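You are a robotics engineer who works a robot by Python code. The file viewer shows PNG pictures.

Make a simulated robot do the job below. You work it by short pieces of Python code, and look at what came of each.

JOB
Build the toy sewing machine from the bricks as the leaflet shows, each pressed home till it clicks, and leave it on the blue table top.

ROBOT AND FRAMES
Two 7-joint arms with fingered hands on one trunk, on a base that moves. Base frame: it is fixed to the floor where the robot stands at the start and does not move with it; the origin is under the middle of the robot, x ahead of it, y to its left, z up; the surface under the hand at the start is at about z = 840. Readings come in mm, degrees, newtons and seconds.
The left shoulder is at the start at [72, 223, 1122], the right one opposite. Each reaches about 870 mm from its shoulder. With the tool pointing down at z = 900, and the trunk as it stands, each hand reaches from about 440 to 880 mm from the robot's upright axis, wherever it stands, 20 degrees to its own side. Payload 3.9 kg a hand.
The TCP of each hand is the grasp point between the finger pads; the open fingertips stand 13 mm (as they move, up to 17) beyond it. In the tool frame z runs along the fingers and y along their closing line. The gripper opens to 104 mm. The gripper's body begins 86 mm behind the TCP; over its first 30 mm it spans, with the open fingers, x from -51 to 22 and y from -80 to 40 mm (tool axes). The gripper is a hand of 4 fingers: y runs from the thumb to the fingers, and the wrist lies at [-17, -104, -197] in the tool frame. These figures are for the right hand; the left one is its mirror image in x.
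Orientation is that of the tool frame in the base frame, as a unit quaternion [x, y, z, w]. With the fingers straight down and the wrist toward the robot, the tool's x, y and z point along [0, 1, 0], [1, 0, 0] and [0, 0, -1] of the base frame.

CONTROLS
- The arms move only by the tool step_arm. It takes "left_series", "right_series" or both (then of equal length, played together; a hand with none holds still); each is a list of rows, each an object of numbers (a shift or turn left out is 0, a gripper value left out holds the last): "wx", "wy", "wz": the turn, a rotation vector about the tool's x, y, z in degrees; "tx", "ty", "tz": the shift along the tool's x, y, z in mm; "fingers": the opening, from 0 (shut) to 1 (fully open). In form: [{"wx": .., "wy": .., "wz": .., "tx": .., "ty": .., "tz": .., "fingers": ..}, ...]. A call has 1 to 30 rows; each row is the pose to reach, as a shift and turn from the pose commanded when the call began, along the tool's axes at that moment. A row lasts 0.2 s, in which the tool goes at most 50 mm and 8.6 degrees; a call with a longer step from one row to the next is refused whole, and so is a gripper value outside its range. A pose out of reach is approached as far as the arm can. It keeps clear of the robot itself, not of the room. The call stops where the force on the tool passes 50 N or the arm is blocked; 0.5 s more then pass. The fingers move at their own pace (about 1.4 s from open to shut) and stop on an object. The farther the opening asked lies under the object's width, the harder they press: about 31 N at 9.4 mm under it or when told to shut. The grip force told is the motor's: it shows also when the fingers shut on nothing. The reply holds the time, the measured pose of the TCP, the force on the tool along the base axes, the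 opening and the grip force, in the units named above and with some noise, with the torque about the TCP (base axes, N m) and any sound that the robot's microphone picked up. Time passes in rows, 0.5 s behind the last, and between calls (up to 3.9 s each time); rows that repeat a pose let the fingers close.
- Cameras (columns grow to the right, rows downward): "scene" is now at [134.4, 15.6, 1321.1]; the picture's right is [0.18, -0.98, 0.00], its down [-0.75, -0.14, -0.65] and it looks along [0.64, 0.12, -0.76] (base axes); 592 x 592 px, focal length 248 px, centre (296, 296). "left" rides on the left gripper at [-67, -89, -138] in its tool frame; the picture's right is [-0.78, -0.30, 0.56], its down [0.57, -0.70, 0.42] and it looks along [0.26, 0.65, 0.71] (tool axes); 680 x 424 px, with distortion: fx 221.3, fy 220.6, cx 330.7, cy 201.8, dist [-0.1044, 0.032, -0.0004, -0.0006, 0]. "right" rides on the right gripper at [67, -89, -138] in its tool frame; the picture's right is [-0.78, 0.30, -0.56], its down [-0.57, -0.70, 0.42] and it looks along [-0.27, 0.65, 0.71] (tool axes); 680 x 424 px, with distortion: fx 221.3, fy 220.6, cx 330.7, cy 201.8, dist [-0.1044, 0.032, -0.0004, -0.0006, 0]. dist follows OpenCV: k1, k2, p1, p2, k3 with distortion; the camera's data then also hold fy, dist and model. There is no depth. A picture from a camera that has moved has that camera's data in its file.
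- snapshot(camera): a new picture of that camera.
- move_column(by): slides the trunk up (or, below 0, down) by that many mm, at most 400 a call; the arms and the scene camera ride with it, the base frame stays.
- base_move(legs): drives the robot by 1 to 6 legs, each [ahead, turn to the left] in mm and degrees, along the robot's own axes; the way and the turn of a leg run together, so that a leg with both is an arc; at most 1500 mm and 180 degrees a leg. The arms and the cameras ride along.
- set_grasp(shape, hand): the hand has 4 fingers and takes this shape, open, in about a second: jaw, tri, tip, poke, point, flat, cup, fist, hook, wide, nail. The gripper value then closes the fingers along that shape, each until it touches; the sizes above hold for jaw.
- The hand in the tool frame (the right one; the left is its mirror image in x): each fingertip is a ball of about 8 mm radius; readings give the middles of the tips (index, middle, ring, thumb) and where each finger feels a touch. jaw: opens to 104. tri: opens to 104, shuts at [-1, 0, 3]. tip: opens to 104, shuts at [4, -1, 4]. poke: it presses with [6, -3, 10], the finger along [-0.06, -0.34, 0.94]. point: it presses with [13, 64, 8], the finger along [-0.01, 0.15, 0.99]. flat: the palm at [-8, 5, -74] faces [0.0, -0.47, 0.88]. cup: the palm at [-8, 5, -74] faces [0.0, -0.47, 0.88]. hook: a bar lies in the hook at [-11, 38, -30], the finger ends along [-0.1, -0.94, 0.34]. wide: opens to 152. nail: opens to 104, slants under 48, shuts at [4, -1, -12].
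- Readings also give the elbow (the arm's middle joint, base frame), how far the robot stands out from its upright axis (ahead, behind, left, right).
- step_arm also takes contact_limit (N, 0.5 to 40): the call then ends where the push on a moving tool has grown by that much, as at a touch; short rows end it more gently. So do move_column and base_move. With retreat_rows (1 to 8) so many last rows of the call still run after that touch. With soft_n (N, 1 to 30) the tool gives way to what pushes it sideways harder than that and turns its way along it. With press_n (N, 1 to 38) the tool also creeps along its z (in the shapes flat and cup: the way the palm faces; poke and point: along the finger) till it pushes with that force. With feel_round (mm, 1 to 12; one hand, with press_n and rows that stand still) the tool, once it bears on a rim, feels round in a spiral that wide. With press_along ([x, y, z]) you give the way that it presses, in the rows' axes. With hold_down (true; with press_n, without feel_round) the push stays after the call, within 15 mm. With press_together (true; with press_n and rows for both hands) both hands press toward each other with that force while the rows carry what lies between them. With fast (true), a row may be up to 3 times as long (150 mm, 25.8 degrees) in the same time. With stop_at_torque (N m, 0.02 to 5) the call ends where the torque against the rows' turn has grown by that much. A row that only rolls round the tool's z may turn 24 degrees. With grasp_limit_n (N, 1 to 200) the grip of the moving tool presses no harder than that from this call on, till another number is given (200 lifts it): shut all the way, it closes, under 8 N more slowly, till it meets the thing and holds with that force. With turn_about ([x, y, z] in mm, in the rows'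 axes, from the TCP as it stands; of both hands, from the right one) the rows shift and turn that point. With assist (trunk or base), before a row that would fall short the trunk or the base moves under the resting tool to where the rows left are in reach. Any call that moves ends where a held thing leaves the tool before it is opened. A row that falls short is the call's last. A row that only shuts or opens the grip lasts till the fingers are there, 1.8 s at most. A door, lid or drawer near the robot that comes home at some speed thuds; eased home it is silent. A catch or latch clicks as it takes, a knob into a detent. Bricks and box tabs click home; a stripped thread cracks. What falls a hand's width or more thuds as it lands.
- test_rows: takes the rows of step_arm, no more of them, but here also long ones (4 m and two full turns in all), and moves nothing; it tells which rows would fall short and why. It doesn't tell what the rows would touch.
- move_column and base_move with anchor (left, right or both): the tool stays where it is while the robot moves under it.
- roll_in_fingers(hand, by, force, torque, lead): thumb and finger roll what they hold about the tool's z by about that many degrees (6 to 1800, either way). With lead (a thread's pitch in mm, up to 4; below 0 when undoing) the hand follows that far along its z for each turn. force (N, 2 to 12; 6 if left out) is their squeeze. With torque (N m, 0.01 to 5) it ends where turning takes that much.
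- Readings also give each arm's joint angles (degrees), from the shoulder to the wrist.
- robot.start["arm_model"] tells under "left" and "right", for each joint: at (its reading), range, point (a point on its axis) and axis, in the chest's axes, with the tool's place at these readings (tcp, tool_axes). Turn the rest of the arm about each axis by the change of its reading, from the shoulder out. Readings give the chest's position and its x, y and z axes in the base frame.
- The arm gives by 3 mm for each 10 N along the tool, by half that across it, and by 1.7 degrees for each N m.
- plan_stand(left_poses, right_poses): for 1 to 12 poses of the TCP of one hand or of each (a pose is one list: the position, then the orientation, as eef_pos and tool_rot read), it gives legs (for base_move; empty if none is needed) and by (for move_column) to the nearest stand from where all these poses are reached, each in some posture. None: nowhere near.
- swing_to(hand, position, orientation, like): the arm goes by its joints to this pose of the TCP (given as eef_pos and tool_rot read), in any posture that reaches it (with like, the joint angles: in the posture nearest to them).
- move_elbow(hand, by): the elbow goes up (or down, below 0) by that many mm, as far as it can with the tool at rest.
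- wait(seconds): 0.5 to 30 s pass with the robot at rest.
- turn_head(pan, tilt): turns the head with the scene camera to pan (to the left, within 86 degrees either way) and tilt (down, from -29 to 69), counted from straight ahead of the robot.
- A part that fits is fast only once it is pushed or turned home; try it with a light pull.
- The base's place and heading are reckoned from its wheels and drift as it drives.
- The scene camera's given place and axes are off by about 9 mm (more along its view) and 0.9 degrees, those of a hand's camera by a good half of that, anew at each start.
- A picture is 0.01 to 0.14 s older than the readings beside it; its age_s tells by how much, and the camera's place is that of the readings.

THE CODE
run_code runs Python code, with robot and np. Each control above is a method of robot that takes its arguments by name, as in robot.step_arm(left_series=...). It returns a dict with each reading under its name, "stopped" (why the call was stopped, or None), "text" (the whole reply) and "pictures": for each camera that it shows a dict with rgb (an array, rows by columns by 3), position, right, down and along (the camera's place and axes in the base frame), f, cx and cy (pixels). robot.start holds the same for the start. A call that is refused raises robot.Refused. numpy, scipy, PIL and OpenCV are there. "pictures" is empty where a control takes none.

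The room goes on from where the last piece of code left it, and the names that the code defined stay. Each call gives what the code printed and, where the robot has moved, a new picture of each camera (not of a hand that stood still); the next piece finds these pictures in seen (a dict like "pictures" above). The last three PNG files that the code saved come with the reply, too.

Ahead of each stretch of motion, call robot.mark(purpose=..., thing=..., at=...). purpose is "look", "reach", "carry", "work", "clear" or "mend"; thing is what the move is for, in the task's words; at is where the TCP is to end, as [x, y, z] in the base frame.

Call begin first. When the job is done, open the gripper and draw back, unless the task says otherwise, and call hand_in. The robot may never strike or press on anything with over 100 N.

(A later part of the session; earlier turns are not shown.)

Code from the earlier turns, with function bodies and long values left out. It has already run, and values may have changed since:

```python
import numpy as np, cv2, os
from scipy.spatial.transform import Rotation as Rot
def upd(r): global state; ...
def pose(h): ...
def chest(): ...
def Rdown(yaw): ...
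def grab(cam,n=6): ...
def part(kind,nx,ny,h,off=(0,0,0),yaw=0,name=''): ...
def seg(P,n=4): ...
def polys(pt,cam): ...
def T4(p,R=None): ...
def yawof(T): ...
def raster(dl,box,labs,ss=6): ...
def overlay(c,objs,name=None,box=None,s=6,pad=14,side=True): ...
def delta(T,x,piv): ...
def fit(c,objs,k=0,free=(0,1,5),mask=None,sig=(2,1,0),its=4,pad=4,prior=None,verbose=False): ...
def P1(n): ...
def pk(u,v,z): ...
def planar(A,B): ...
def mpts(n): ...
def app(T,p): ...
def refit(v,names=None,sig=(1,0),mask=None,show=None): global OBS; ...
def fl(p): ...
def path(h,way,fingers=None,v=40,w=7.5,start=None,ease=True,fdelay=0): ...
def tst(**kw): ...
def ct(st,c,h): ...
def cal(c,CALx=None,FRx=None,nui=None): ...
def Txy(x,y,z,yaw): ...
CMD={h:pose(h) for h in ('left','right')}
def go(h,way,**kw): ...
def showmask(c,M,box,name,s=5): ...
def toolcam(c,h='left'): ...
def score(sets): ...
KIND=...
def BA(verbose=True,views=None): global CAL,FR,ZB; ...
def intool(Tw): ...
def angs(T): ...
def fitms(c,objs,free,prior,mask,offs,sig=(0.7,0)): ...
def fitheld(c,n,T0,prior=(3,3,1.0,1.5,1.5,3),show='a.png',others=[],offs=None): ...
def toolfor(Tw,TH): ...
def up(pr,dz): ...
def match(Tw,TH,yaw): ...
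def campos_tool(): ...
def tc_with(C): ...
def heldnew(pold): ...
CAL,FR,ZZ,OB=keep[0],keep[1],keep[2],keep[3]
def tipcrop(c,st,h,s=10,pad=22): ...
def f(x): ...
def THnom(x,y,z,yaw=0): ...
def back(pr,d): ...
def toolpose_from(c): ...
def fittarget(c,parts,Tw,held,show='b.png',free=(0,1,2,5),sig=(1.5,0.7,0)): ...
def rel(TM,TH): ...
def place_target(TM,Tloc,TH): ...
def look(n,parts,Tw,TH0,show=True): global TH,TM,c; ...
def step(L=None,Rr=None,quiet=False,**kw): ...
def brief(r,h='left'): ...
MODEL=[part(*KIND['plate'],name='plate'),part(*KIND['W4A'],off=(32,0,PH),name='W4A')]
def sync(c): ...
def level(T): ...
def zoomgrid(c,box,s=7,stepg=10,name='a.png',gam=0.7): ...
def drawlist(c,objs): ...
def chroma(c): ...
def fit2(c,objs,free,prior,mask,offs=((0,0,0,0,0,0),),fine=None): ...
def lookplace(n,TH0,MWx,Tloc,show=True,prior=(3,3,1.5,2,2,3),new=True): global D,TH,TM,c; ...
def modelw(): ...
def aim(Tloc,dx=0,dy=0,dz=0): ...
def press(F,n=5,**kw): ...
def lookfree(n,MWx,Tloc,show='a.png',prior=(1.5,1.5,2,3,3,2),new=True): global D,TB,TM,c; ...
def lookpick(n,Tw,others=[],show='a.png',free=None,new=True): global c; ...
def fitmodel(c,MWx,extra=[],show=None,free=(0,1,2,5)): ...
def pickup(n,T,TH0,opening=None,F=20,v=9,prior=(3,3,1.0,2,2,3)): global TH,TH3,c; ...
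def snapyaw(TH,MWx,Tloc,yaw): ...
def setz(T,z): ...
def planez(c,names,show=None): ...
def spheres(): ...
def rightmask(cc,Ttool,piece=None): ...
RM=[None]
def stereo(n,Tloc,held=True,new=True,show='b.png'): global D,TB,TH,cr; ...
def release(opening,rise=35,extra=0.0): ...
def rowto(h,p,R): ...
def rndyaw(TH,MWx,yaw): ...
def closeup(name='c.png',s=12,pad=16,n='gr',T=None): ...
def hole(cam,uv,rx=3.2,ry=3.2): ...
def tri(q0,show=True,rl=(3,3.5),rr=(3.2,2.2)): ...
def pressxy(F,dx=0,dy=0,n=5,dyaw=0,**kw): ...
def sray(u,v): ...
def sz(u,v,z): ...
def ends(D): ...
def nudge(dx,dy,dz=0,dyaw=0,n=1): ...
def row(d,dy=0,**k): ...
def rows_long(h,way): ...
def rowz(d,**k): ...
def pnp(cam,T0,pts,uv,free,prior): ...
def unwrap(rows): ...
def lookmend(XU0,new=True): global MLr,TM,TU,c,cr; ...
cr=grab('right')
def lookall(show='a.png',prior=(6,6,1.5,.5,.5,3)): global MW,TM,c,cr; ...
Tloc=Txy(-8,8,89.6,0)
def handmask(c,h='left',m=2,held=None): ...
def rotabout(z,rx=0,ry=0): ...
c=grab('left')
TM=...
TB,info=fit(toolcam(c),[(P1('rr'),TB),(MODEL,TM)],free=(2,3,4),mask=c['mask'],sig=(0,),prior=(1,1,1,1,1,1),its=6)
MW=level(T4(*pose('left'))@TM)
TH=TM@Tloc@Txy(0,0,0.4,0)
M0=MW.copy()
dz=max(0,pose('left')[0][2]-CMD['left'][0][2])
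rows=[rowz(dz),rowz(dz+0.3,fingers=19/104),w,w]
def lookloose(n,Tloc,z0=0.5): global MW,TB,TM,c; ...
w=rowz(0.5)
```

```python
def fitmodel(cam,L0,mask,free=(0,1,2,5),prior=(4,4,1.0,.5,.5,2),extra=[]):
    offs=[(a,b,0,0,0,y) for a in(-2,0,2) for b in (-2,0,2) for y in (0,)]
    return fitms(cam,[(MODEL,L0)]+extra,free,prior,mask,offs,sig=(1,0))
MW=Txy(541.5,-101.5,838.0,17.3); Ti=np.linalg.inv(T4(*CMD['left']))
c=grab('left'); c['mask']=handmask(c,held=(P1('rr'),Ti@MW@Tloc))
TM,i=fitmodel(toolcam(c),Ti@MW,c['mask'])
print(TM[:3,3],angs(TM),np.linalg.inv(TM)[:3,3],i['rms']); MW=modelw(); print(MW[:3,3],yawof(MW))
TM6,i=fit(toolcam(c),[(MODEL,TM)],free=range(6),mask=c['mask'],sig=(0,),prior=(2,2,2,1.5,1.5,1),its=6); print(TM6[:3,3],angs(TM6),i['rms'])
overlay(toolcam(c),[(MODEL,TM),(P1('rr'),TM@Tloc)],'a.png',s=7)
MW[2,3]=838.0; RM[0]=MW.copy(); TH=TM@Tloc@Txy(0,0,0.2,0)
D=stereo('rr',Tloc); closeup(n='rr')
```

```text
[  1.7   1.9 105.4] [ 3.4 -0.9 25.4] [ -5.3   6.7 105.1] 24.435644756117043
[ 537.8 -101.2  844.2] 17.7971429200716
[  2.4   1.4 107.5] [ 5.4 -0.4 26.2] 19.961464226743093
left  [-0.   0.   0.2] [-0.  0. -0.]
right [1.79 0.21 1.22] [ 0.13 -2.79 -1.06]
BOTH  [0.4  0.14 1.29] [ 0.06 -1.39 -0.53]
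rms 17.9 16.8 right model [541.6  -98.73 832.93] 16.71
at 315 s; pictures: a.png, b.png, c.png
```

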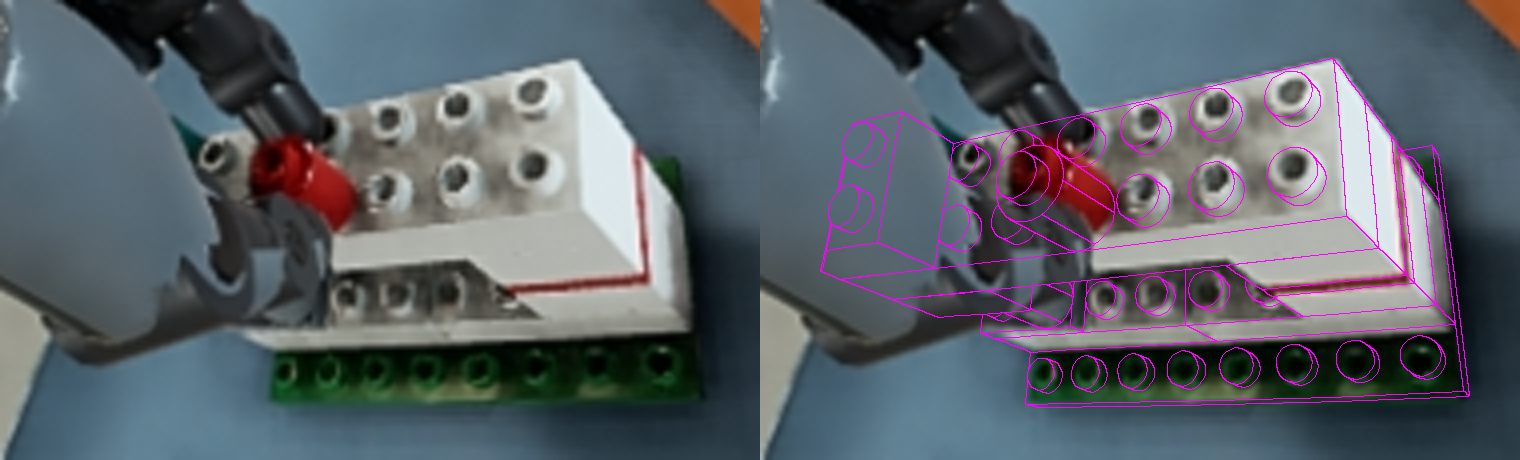

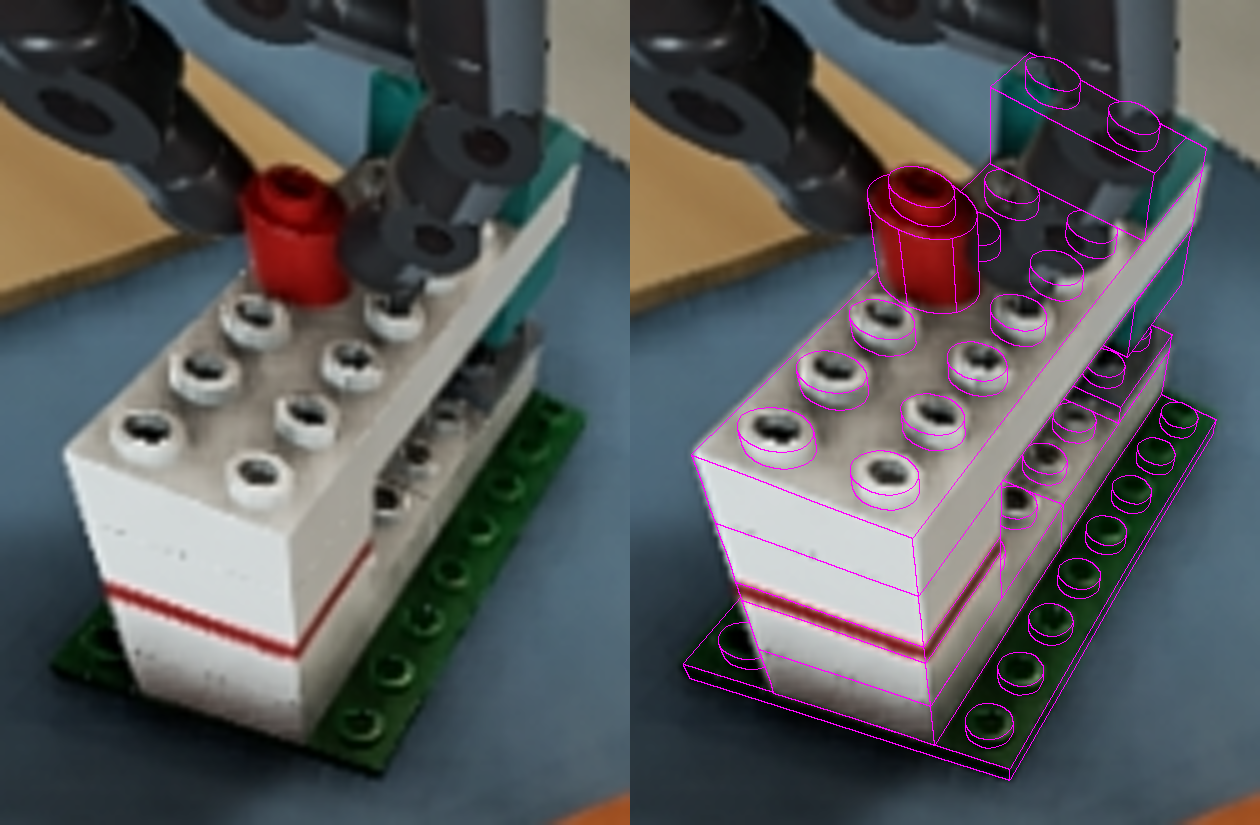

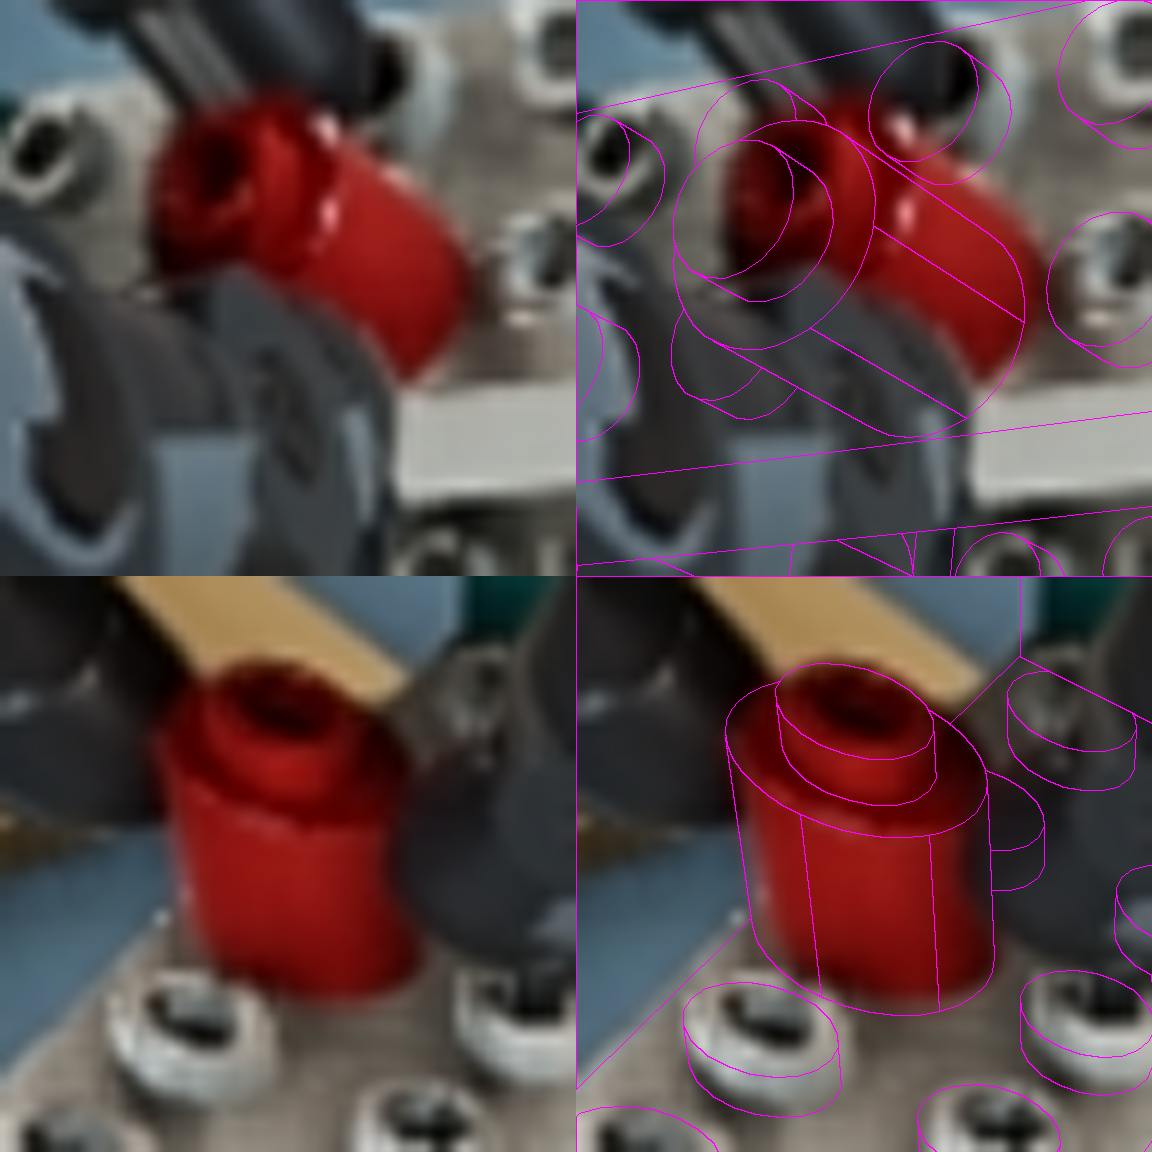

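```python
Ti=np.linalg.inv(T4(*CMD['left']))
res=[]
for rx in (-3,0,3,5):
  for dy in (-3,0,3):
    M=MW@Txy(0,dy,0,0)@rotabout(50,rx=rx)
    M[:3,3]+=[541.5-MW[0,3],-101.5-MW[1,3],0]
    T,i=fit(toolcam(c),[(MODEL,Ti@M),(P1('rr'),Ti@M@Tloc)],free=range(6),mask=c['mask'],sig=(1.5,0.7,0),prior=(4,4,4,4,4,3),its=6)
    res.append((i['rms'],T))
res.sort(key=lambda a:a[0])
for rms,T in res[:5]:
    W=T4(*CMD['left'])@T;print(round(rms,1),W[:3,3],Rot.from_matrix(W[:3,:3]).as_euler('ZYX',degrees=True),np.linalg.inv(T)[:3,3])
TM=res[0][1]
overlay(toolcam(c),[(MODEL,TM),(P1('rr'),TM@Tloc)],'a.png',s=7)
print(Rot.from_matrix(RM[0][:3,:3]).as_euler('ZYX',degrees=True))
cc=cal(cr);M0=T4(*CMD['left'])@TM;mask=rightmask(cc,T4(*CMD['left']))
M1,i=fit(cc,[(MODEL,M0),(P1('rr'),M0@Tloc)],free=range(6),mask=mask,sig=(1.5,0.7,0),prior=(4,4,4,4,4,3),its=6)
print(i['rms'],M1[:3,3],Rot.from_matrix(M1[:3,:3]).as_euler('ZYX',degrees=True))
overlay(cc,[(MODEL,M1),(P1('rr'),M1@Tloc)],'b.png',s=6)
```

```text
15.7 [ 538.8 -100.7  839.1] [16.8  0.2  2.7] [ -6.8  11.7 109.7]
15.7 [ 538.9 -100.7  838.8] [16.8  0.2  2.8] [ -6.9  11.9 109.9]
15.7 [ 538.9 -100.7  839. ] [16.9  0.2  2.7] [ -6.8  11.7 109.7]
15.8 [ 538.8 -100.7  839. ] [16.8  0.2  2.7] [ -6.8  11.7 109.7]
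16.0 [ 538.8 -100.7  838.9] [16.8  0.2  2.8] [ -6.8  11.8 109.8]
[16.7  0.4  1.9]
15.421357911223193 [ 539.5 -100.5  838.4] [16.9  0.3  2.6]
at 315 s; pictures: a.png, b.png
```

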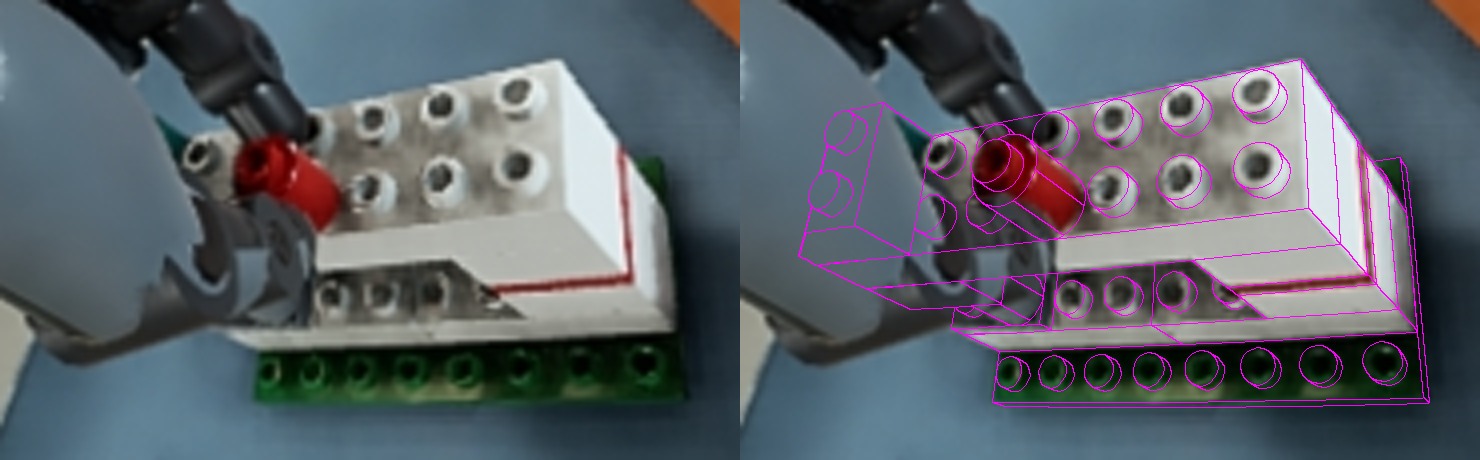

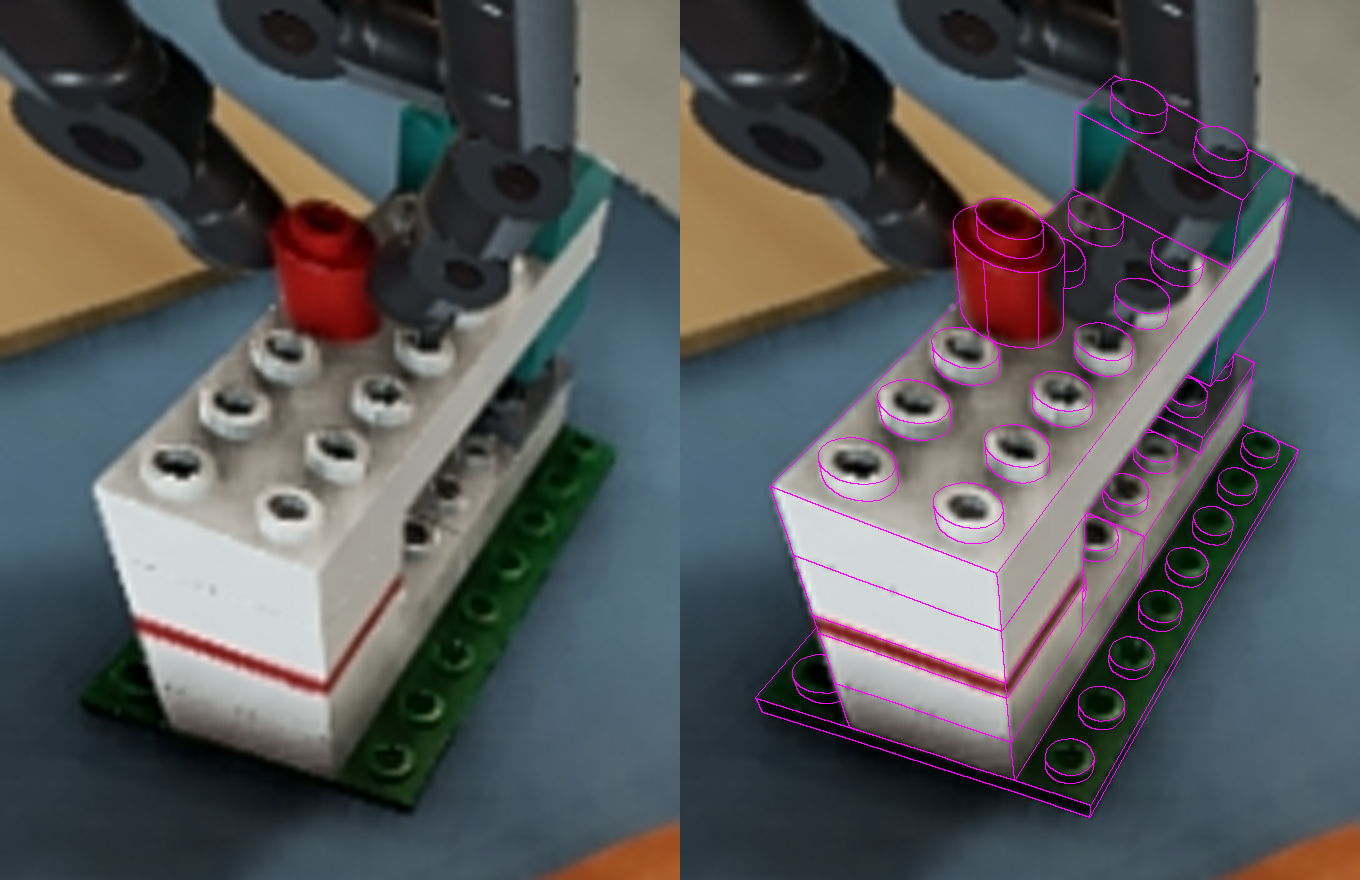

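```python
MW=Txy(539,-100.6,838.0,16.8)
robot.mark(purpose='mend',thing='toy sewing machine',at=[530.3,-92.2,947.8])
R=CMD['left'][1]
def rowm(dx,dy,dz,**k):
    d=CMD['left'][1].inv().apply(MW[:3,:3]@[dx,dy,dz]);return dict(tx=float(d[0]),ty=float(d[1]),tz=float(d[2]),**k)
r=step([rowm(0,1.4,-0.3),rowm(0,2.8,-0.7),rowm(0,4.2,-1.1)])
def look6(Mg,show=True):
    global c,cr,TM,M1
    c=grab('left');cr=grab('right');Tc=T4(*pose('left'));Ti=np.linalg.inv(Tc);c['mask']=handmask(c,held=(P1('rr'),Ti@Mg@Tloc));res=[]
    for rx in (-1.5,0,2):
        M=Mg@rotabout(0,rx=rx)
        T,i=fit(toolcam(c),[(MODEL,Ti@M),(P1('rr'),Ti@M@Tloc)],free=range(6),mask=c['mask'],sig=(1.5,0.7,0),prior=(4,4,4,4,4,3),its=6);res.append((i['rms'],T))
    res.sort(key=lambda a:a[0]);TM=res[0][1];W=Tc@TM
    print('left',round(res[0][0],1),W[:3,3],Rot.from_matrix(W[:3,:3]).as_euler('ZYX',degrees=True),'TCP',np.linalg.inv(TM)[:3,3])
    cc=cal(cr);mask=rightmask(cc,Tc)
    M1,i=fit(cc,[(MODEL,W),(P1('rr'),W@Tloc)],free=range(6),mask=mask,sig=(1.5,0.7,0),prior=(4,4,4,4,4,3),its=6)
    print('right',round(i['rms'],1),M1[:3,3],Rot.from_matrix(M1[:3,:3]).as_euler('ZYX',degrees=True))
    if show:
        overlay(toolcam(c),[(MODEL,TM),(P1('rr'),TM@Tloc)],'a.png',s=7);overlay(cc,[(MODEL,M1),(P1('rr'),M1@Tloc)],'b.png',s=6)
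look6(MW)
```

```text
stopped: None | t 315.9 | pos [529.3 -90.8 947.7] yaw -46.78 tilt 0.05 3.60 | F [0.1, 0.0, 1.0] M [-0.03, -0.02, 0.01] | open 11.8 10.5
   tips [[-8.4, 12.9, 3.8], [10.4, -1.4, -56.6], [29.6, -4.4, -64.5], [0.6, -13.6, 1.6]]
   >> left_touch: [[-7.5, 7.7, 3.9], -, -, [-2.9, -7.1, 2.7]]
   meas-cmd [-0.2  1.6 -0.4]
left 15.1 [538.1 -99.1 838. ] [16.8  0.2  0.5] TCP [ -6.4  11.5 109.6]
right 15.7 [ 540.1 -100.2  837.1] [16.8  0.1  0.5]
at 316 s; pictures: scene, left, a.png, b.png
```

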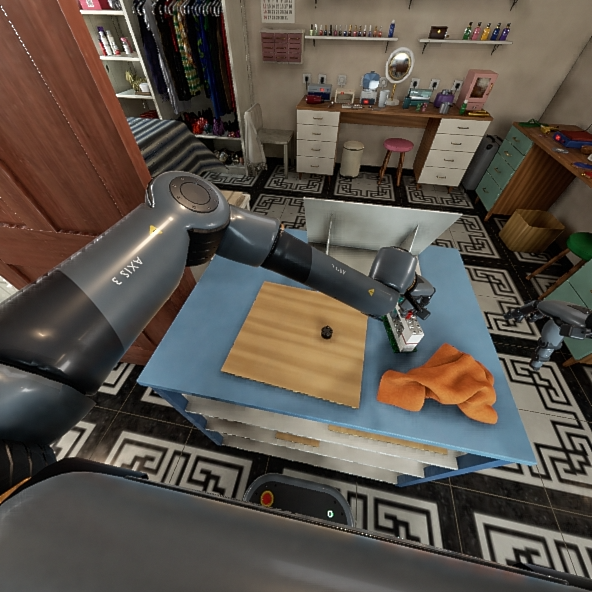

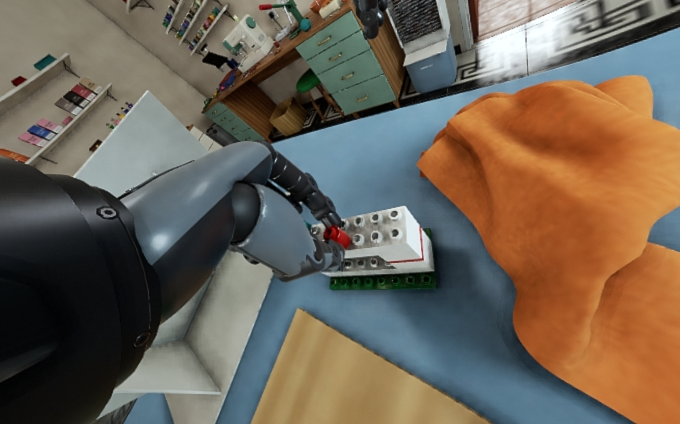

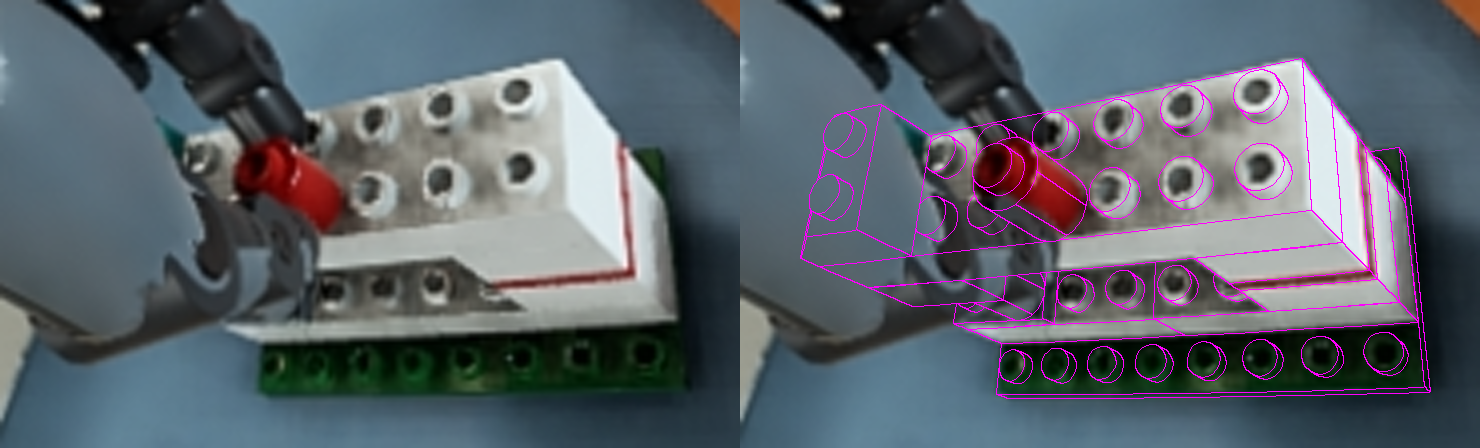

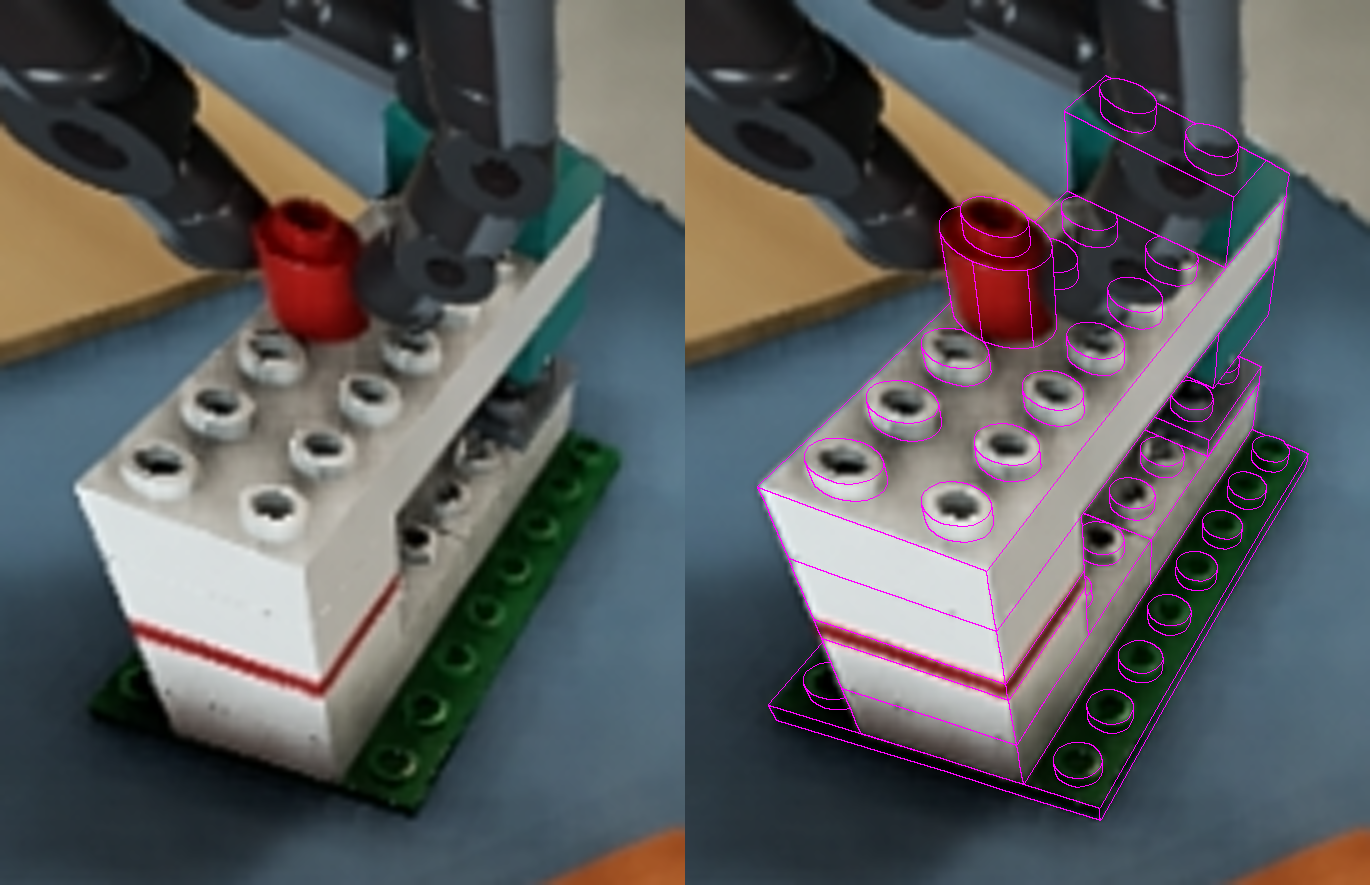

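```python
robot.mark(purpose='work',thing='red round 1x1 brick',at=[529.3,-91.0,946.8])
r=pressxy(12,0,0.5,6,grasp_limit_n=15)
look6(MW)
```

```text
stopped: None | t 317.3 | pos [529.6 -91.5 945.6] yaw -46.89 tilt 0.04 3.96 | F [2.0, 1.3, 12.1] M [-0.06, 0.04, -0.03] | open 11.7 15.3
   tips [[-7.3, 12.9, 3.6], [10.4, -1.4, -56.6], [29.6, -4.4, -64.5], [0.9, -11.8, 2.0]]
   >> left_mean force: [1.06, 0.27, 9.47]
   >> left_touch: [[-7.7, 8.0, 4.2], -, -, [-0.8, -7.7, 2.6]]
   >> heard: click
   meas-cmd [0.2 0.4 6.5]
left 15.2 [538.2 -99.9 837.6] [16.6  0.2  0.5] TCP [ -6.3  11.4 107.8]
right 15.2 [ 540.2 -100.3  838.2] [16.7  0.2  0.5]
at 317 s; pictures: scene, a.png, b.png
```

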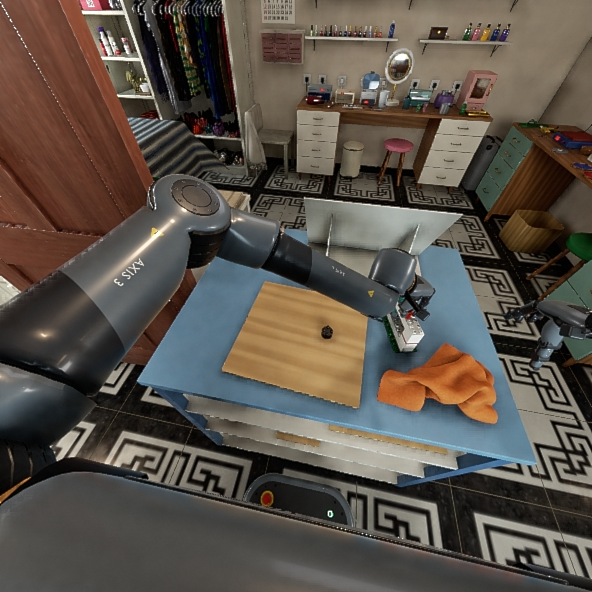

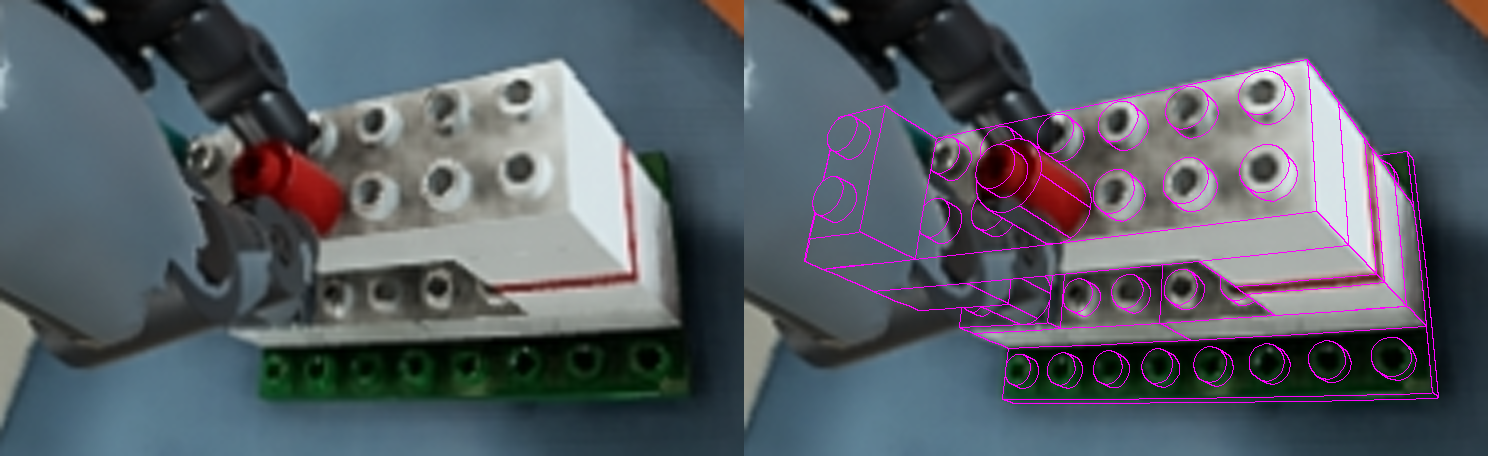

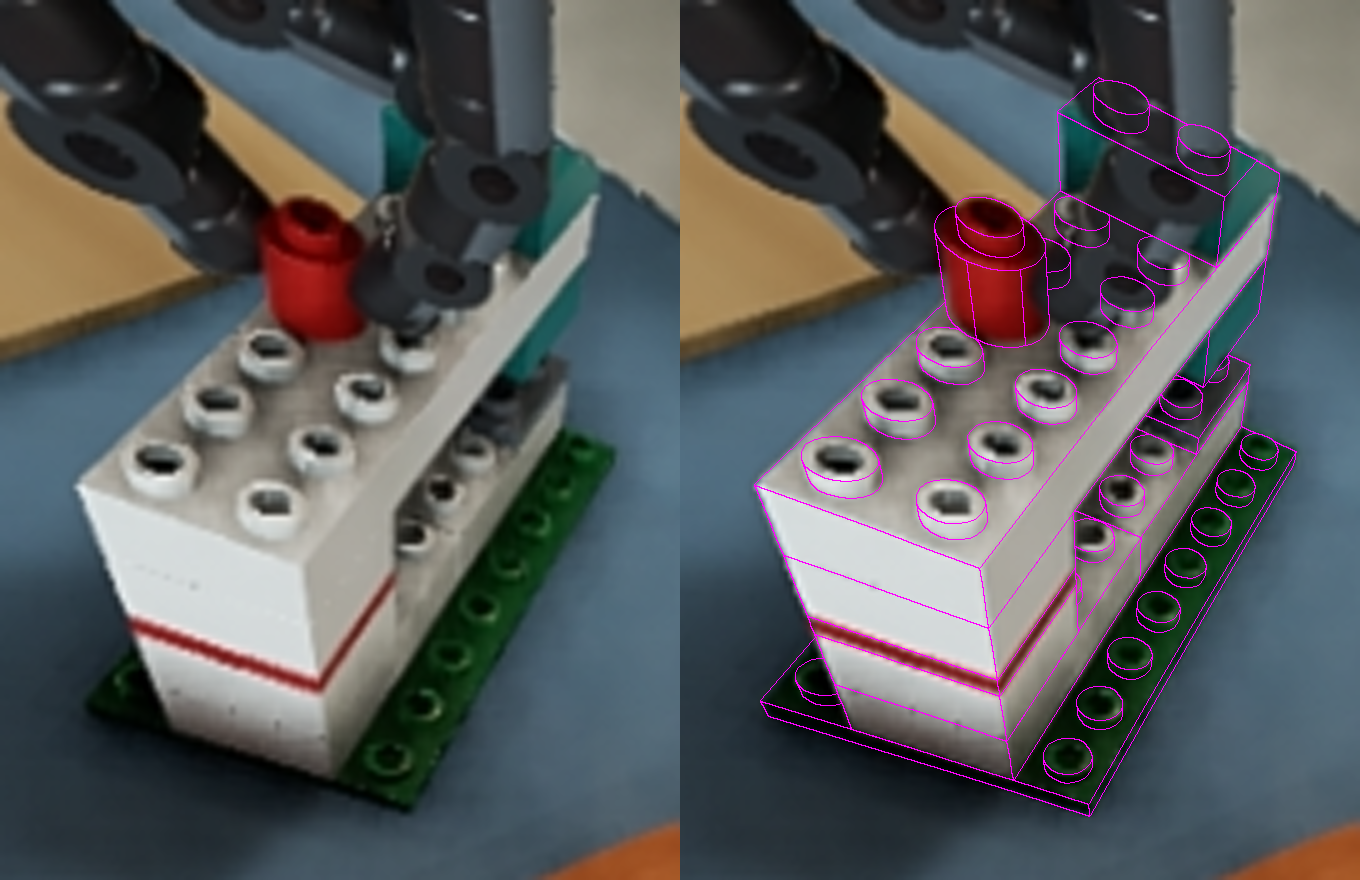

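```python
MODEL.append(part(*KIND['rr'],off=(-8,8,89.6),name='rr')) if False else None
print([m['name'] if isinstance(m,dict) else type(m) for m in MODEL]); print(OB['black'])
robot.mark(purpose='clear',thing='red round 1x1 brick',at=[529.5,-91.5,982.0])
r=pressxy(3,0,0,4,grasp_limit_n=9)
r=step(release(26/104,34,extra=0.3))
```

```text
['plate', 'W4A', 'W4B', 'W2b', 'gplate', 'rplate', 'gr', 'W2a', 'teal', 'W8', 'slope']
[[  0.7   0.7   0.  481.1]
 [ -0.7   0.7   0.  101. ]
 [  0.    0.    1.  842.5]
 [  0.    0.    0.    1. ]]
stopped: None | t 318.4 | pos [529.5 -91.4 946.4] yaw -46.79 tilt 0.27 3.68 | F [1.5, -0.1, 3.9] M [-0.03, 0.05, -0.04] | open 12.4 8.8
   tips [[-7.3, 12.9, 3.6], [10.4, -1.4, -56.6], [29.6, -4.4, -64.5], [0.1, -12.7, 1.9]]
   >> left_mean force: [1.5, -0.07, 6.12]
   >> left_touch: [[-6.6, 7.3, 2.9], -, -, [-2.1, -7.8, 2.9]]
   meas-cmd [0.1 0.5 2.1]
stopped: None | t 320.9 | pos [528.  -89.8 981.4] yaw -46.68 tilt 0.09 3.49 | F [0.0, 0.1, -0.3] M [-0.05, 0.03, 0.02] | open 25.3 0.0
   tips [[-9.3, 19.8, 4.1], [10.6, -3.1, -46.9], [29.9, -7.2, -54.5], [0.0, -20.7, 2.9]]
   meas-cmd [-1.4  2.1  0.7]
at 321 s; pictures: scene, left
```

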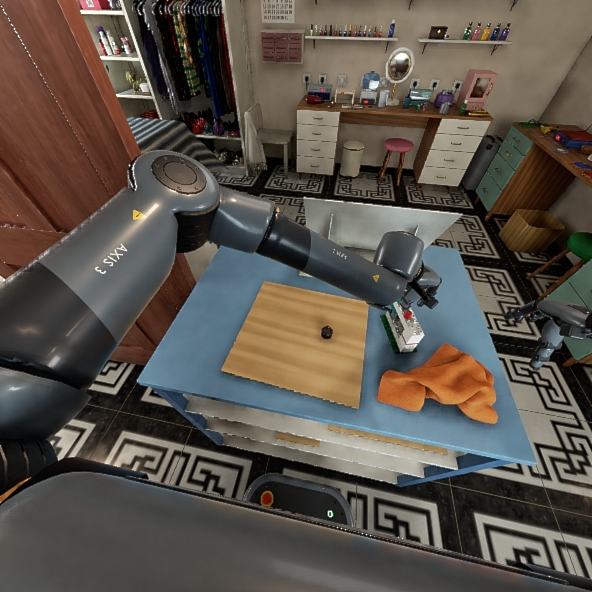

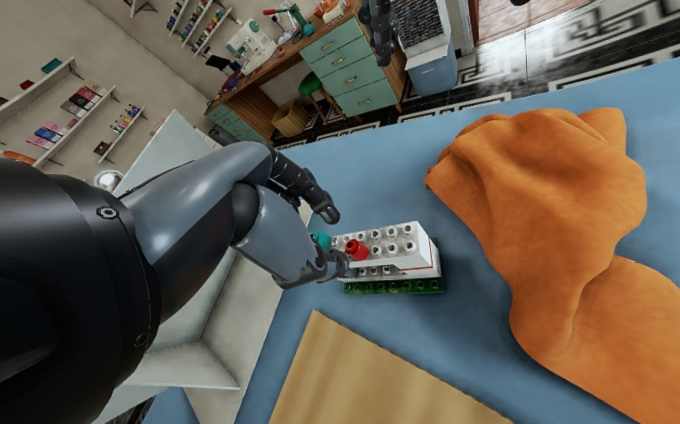

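```python
MODEL.append(part(*KIND['rr'],off=(-8,8,89.6),name='rr'))
MW=Txy(539,-100,838.0,16.7)
lookall()
MW[2,3]=838.0
Tloc=Txy(-48,0,89.6,0)
OB['black'][2,3]=845.5
TH0=THnom(0.8,1.4,17.5,0)
for hy in (-60,-68,-73):
    p=app(MW@Tloc,[0,0,17.5])[0]
    print(hy,p,tst(left_series=[rowto('left',p,Rdown(hy))]))
Tw=match(OB['black'],TH0,-44); g=toolfor(Tw,TH0); print(g[0],g[1].apply([0,1,0]), tst(left_series=[rowto('left',*g)]))
```

```text
model (left) [ 537.1 -100.2  838.2] 17.78 16.3
model (right) [ 537.7 -100.7  837.4] 17.66 17.2
-60 [ 491.4 -114.9  945.1] every row is in reach
-68 [ 491.4 -114.9  945.1] every row is in reach
-73 [ 491.4 -114.9  945.1] every row is in reach
[479.5 101.4 863. ] [ 0.7 -0.7  0. ] every row is in reach
at 321 s; pictures: scene, a.png, b.png
```

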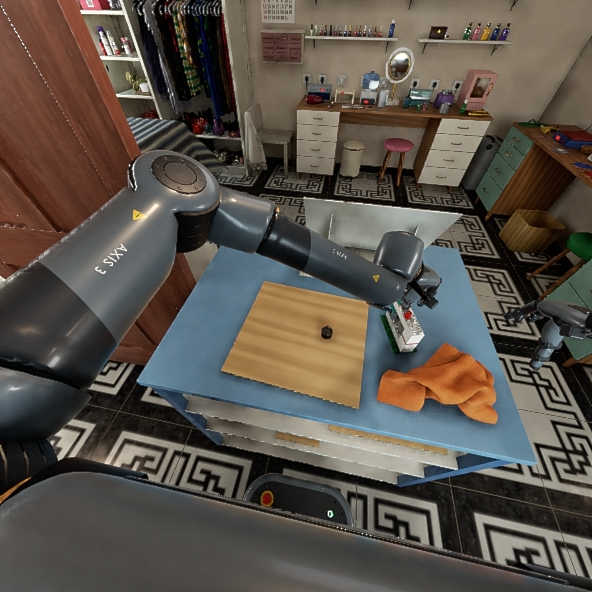

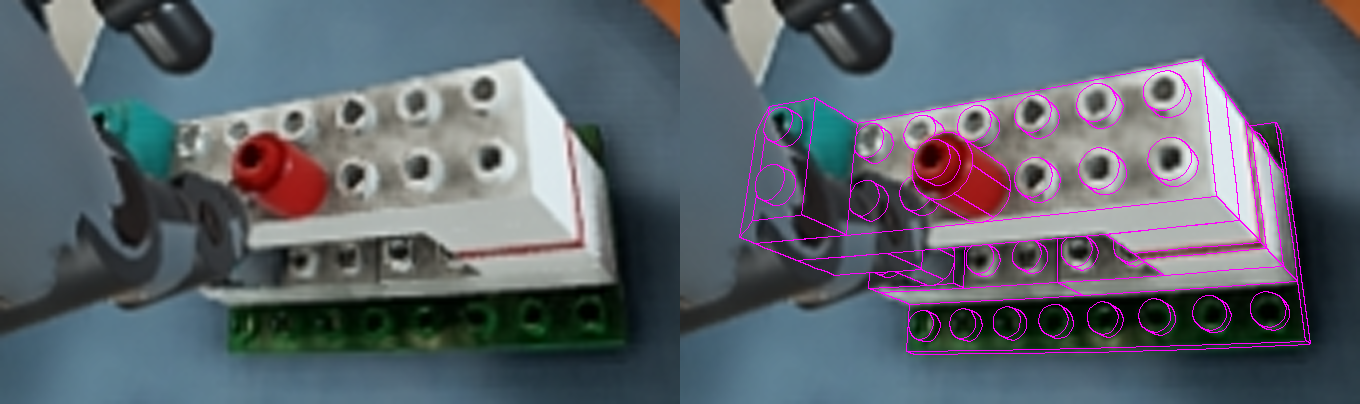

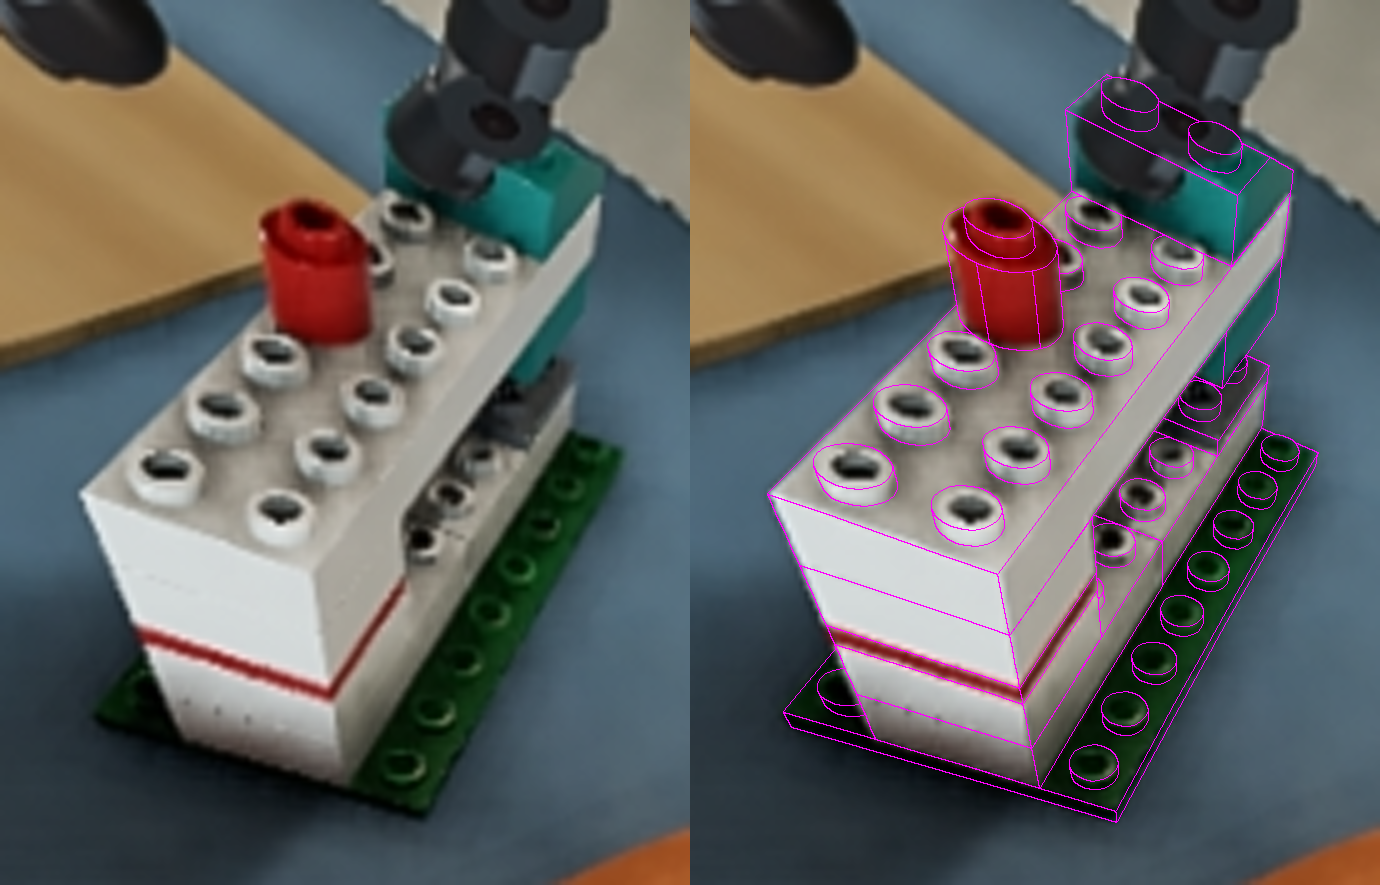

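```python
Tw=match(OB['black'],TH0,-44); g=toolfor(Tw,TH0)
robot.mark(purpose='reach',thing='black round 2x2 brick',at=[float(x) for x in g[0]])
p0,R0=CMD['left']
mid=(np.array([515,-35,982.0]),Rdown(-46)*Rot.from_euler('x',2,degrees=True))
r=step(go('left',[mid,(g[0]+[6,-25,60],g[1]),up(g,30)],v=38))
r=upd(robot.set_grasp(shape='tri',hand='left')); brief(r)
T=lookpick('black',Tw)
```

```text
stopped: None | t 322.6 | pos [481.7 101.8 893.7] yaw -44.82 tilt -0.04 0.11 | F [-0.9, 0.1, 0.3] M [0.0, 0.0, 0.0] | open 25.6 0.0
   tips [[-9.3, 19.8, 4.1], [10.6, -3.1, -46.9], [29.9, -7.2, -54.5], [0.0, -20.7, 2.9]]
   meas-cmd [2.2 0.4 0.7]
stopped: None | t 323.5 | pos [481.4 100.9 894.4] yaw -44.82 tilt 0.00 0.00 | F [-0.3, 1.1, -0.9] M [0.0, -0.02, 0.01] | open 98.1 0.0
   tips [[-11.8, 57.7, 2.7], [11.2, 53.0, 4.0], [29.9, -7.2, -54.5], [0.3, -58.8, 2.8]]
pick black [-0.56  1.54 49.76] [ 0.09  0.01 -0.  ] vs [ 0.   -1.51 48.13] [ 0.09  0.01 -0.36] sd [0.07 0.11 0.17 0.29] 8.5
at 324 s; pictures: scene, left, a.png
```

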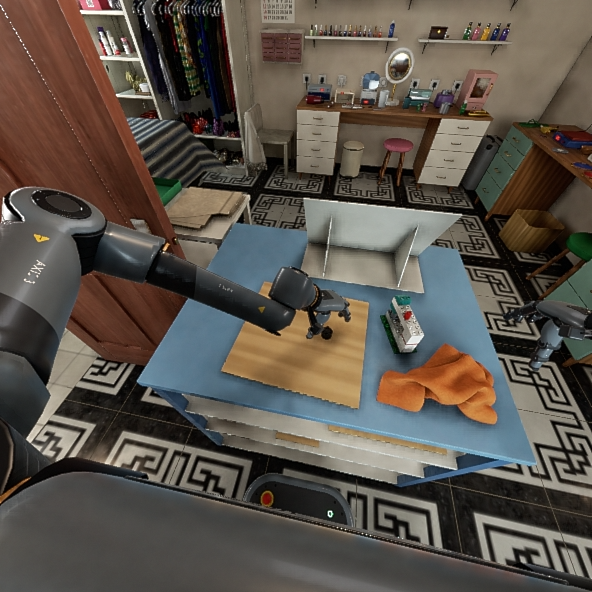

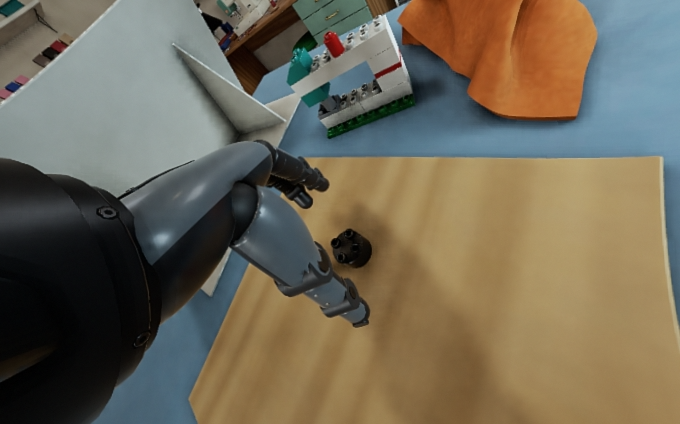

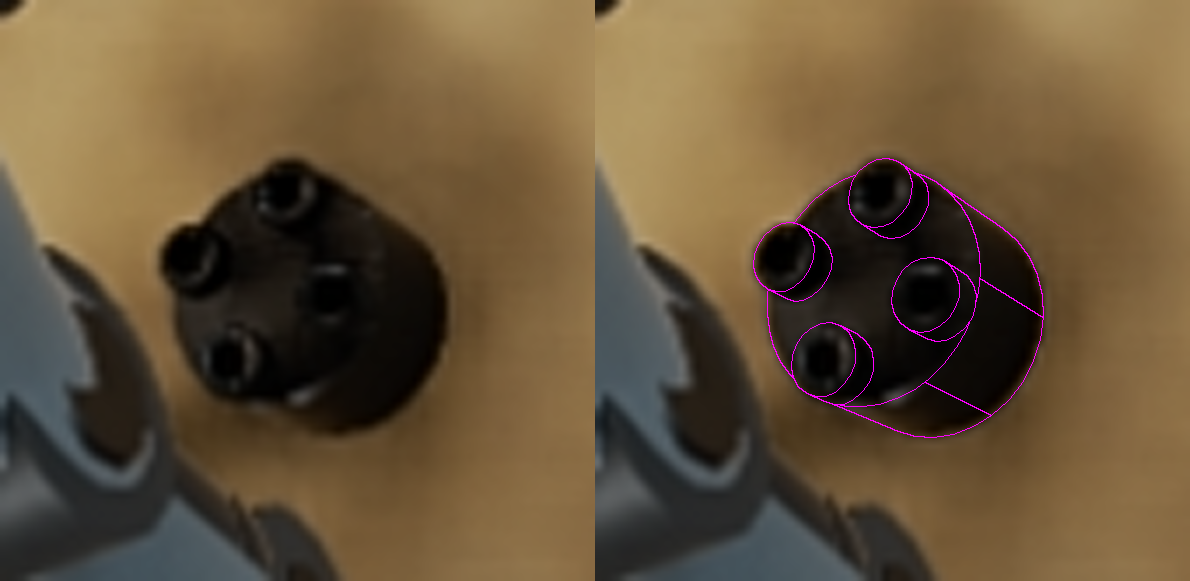

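```python
print(CMD['left'][0])
TH0=THnom(0.2,2.6,18.7,0)
r=pickup('black',T,TH0,opening=48/104,F=20)
```

```text
[482.1 100.  893.6]
stopped: None | t 326.3 | pos [479.3 101.8 861.4] yaw -44.82 tilt -0.04 0.11 | F [-0.2, -0.5, 0.8] M [-0.04, -0.03, 0.0] | open 23.2 14.7
   tips [[-7.4, 19.2, 3.8], [11.6, 18.2, 4.0], [30.0, -6.8, -55.7], [0.0, -22.1, 3.1]]
   >> left_mean force: [-0.13, -0.02, 0.33]
   >> left_touch: [[-7.6, 14.3, 5.1], [7.4, 12.7, 3.2], -, [0.2, -15.7, 2.8]]
   meas-cmd [-1.6  1.7 -1.2]
held3 black [ 2.15  3.19 18.7 ] [ 0.    0.   -0.88] 6.5
held6 black [ 2.03  2.88 18.52] [ 0.82 -0.46 -0.75] sd [0.08 0.2  0.26 0.54 0.41 0.67] 6.3
at 326 s; pictures: scene, left, a.png
```

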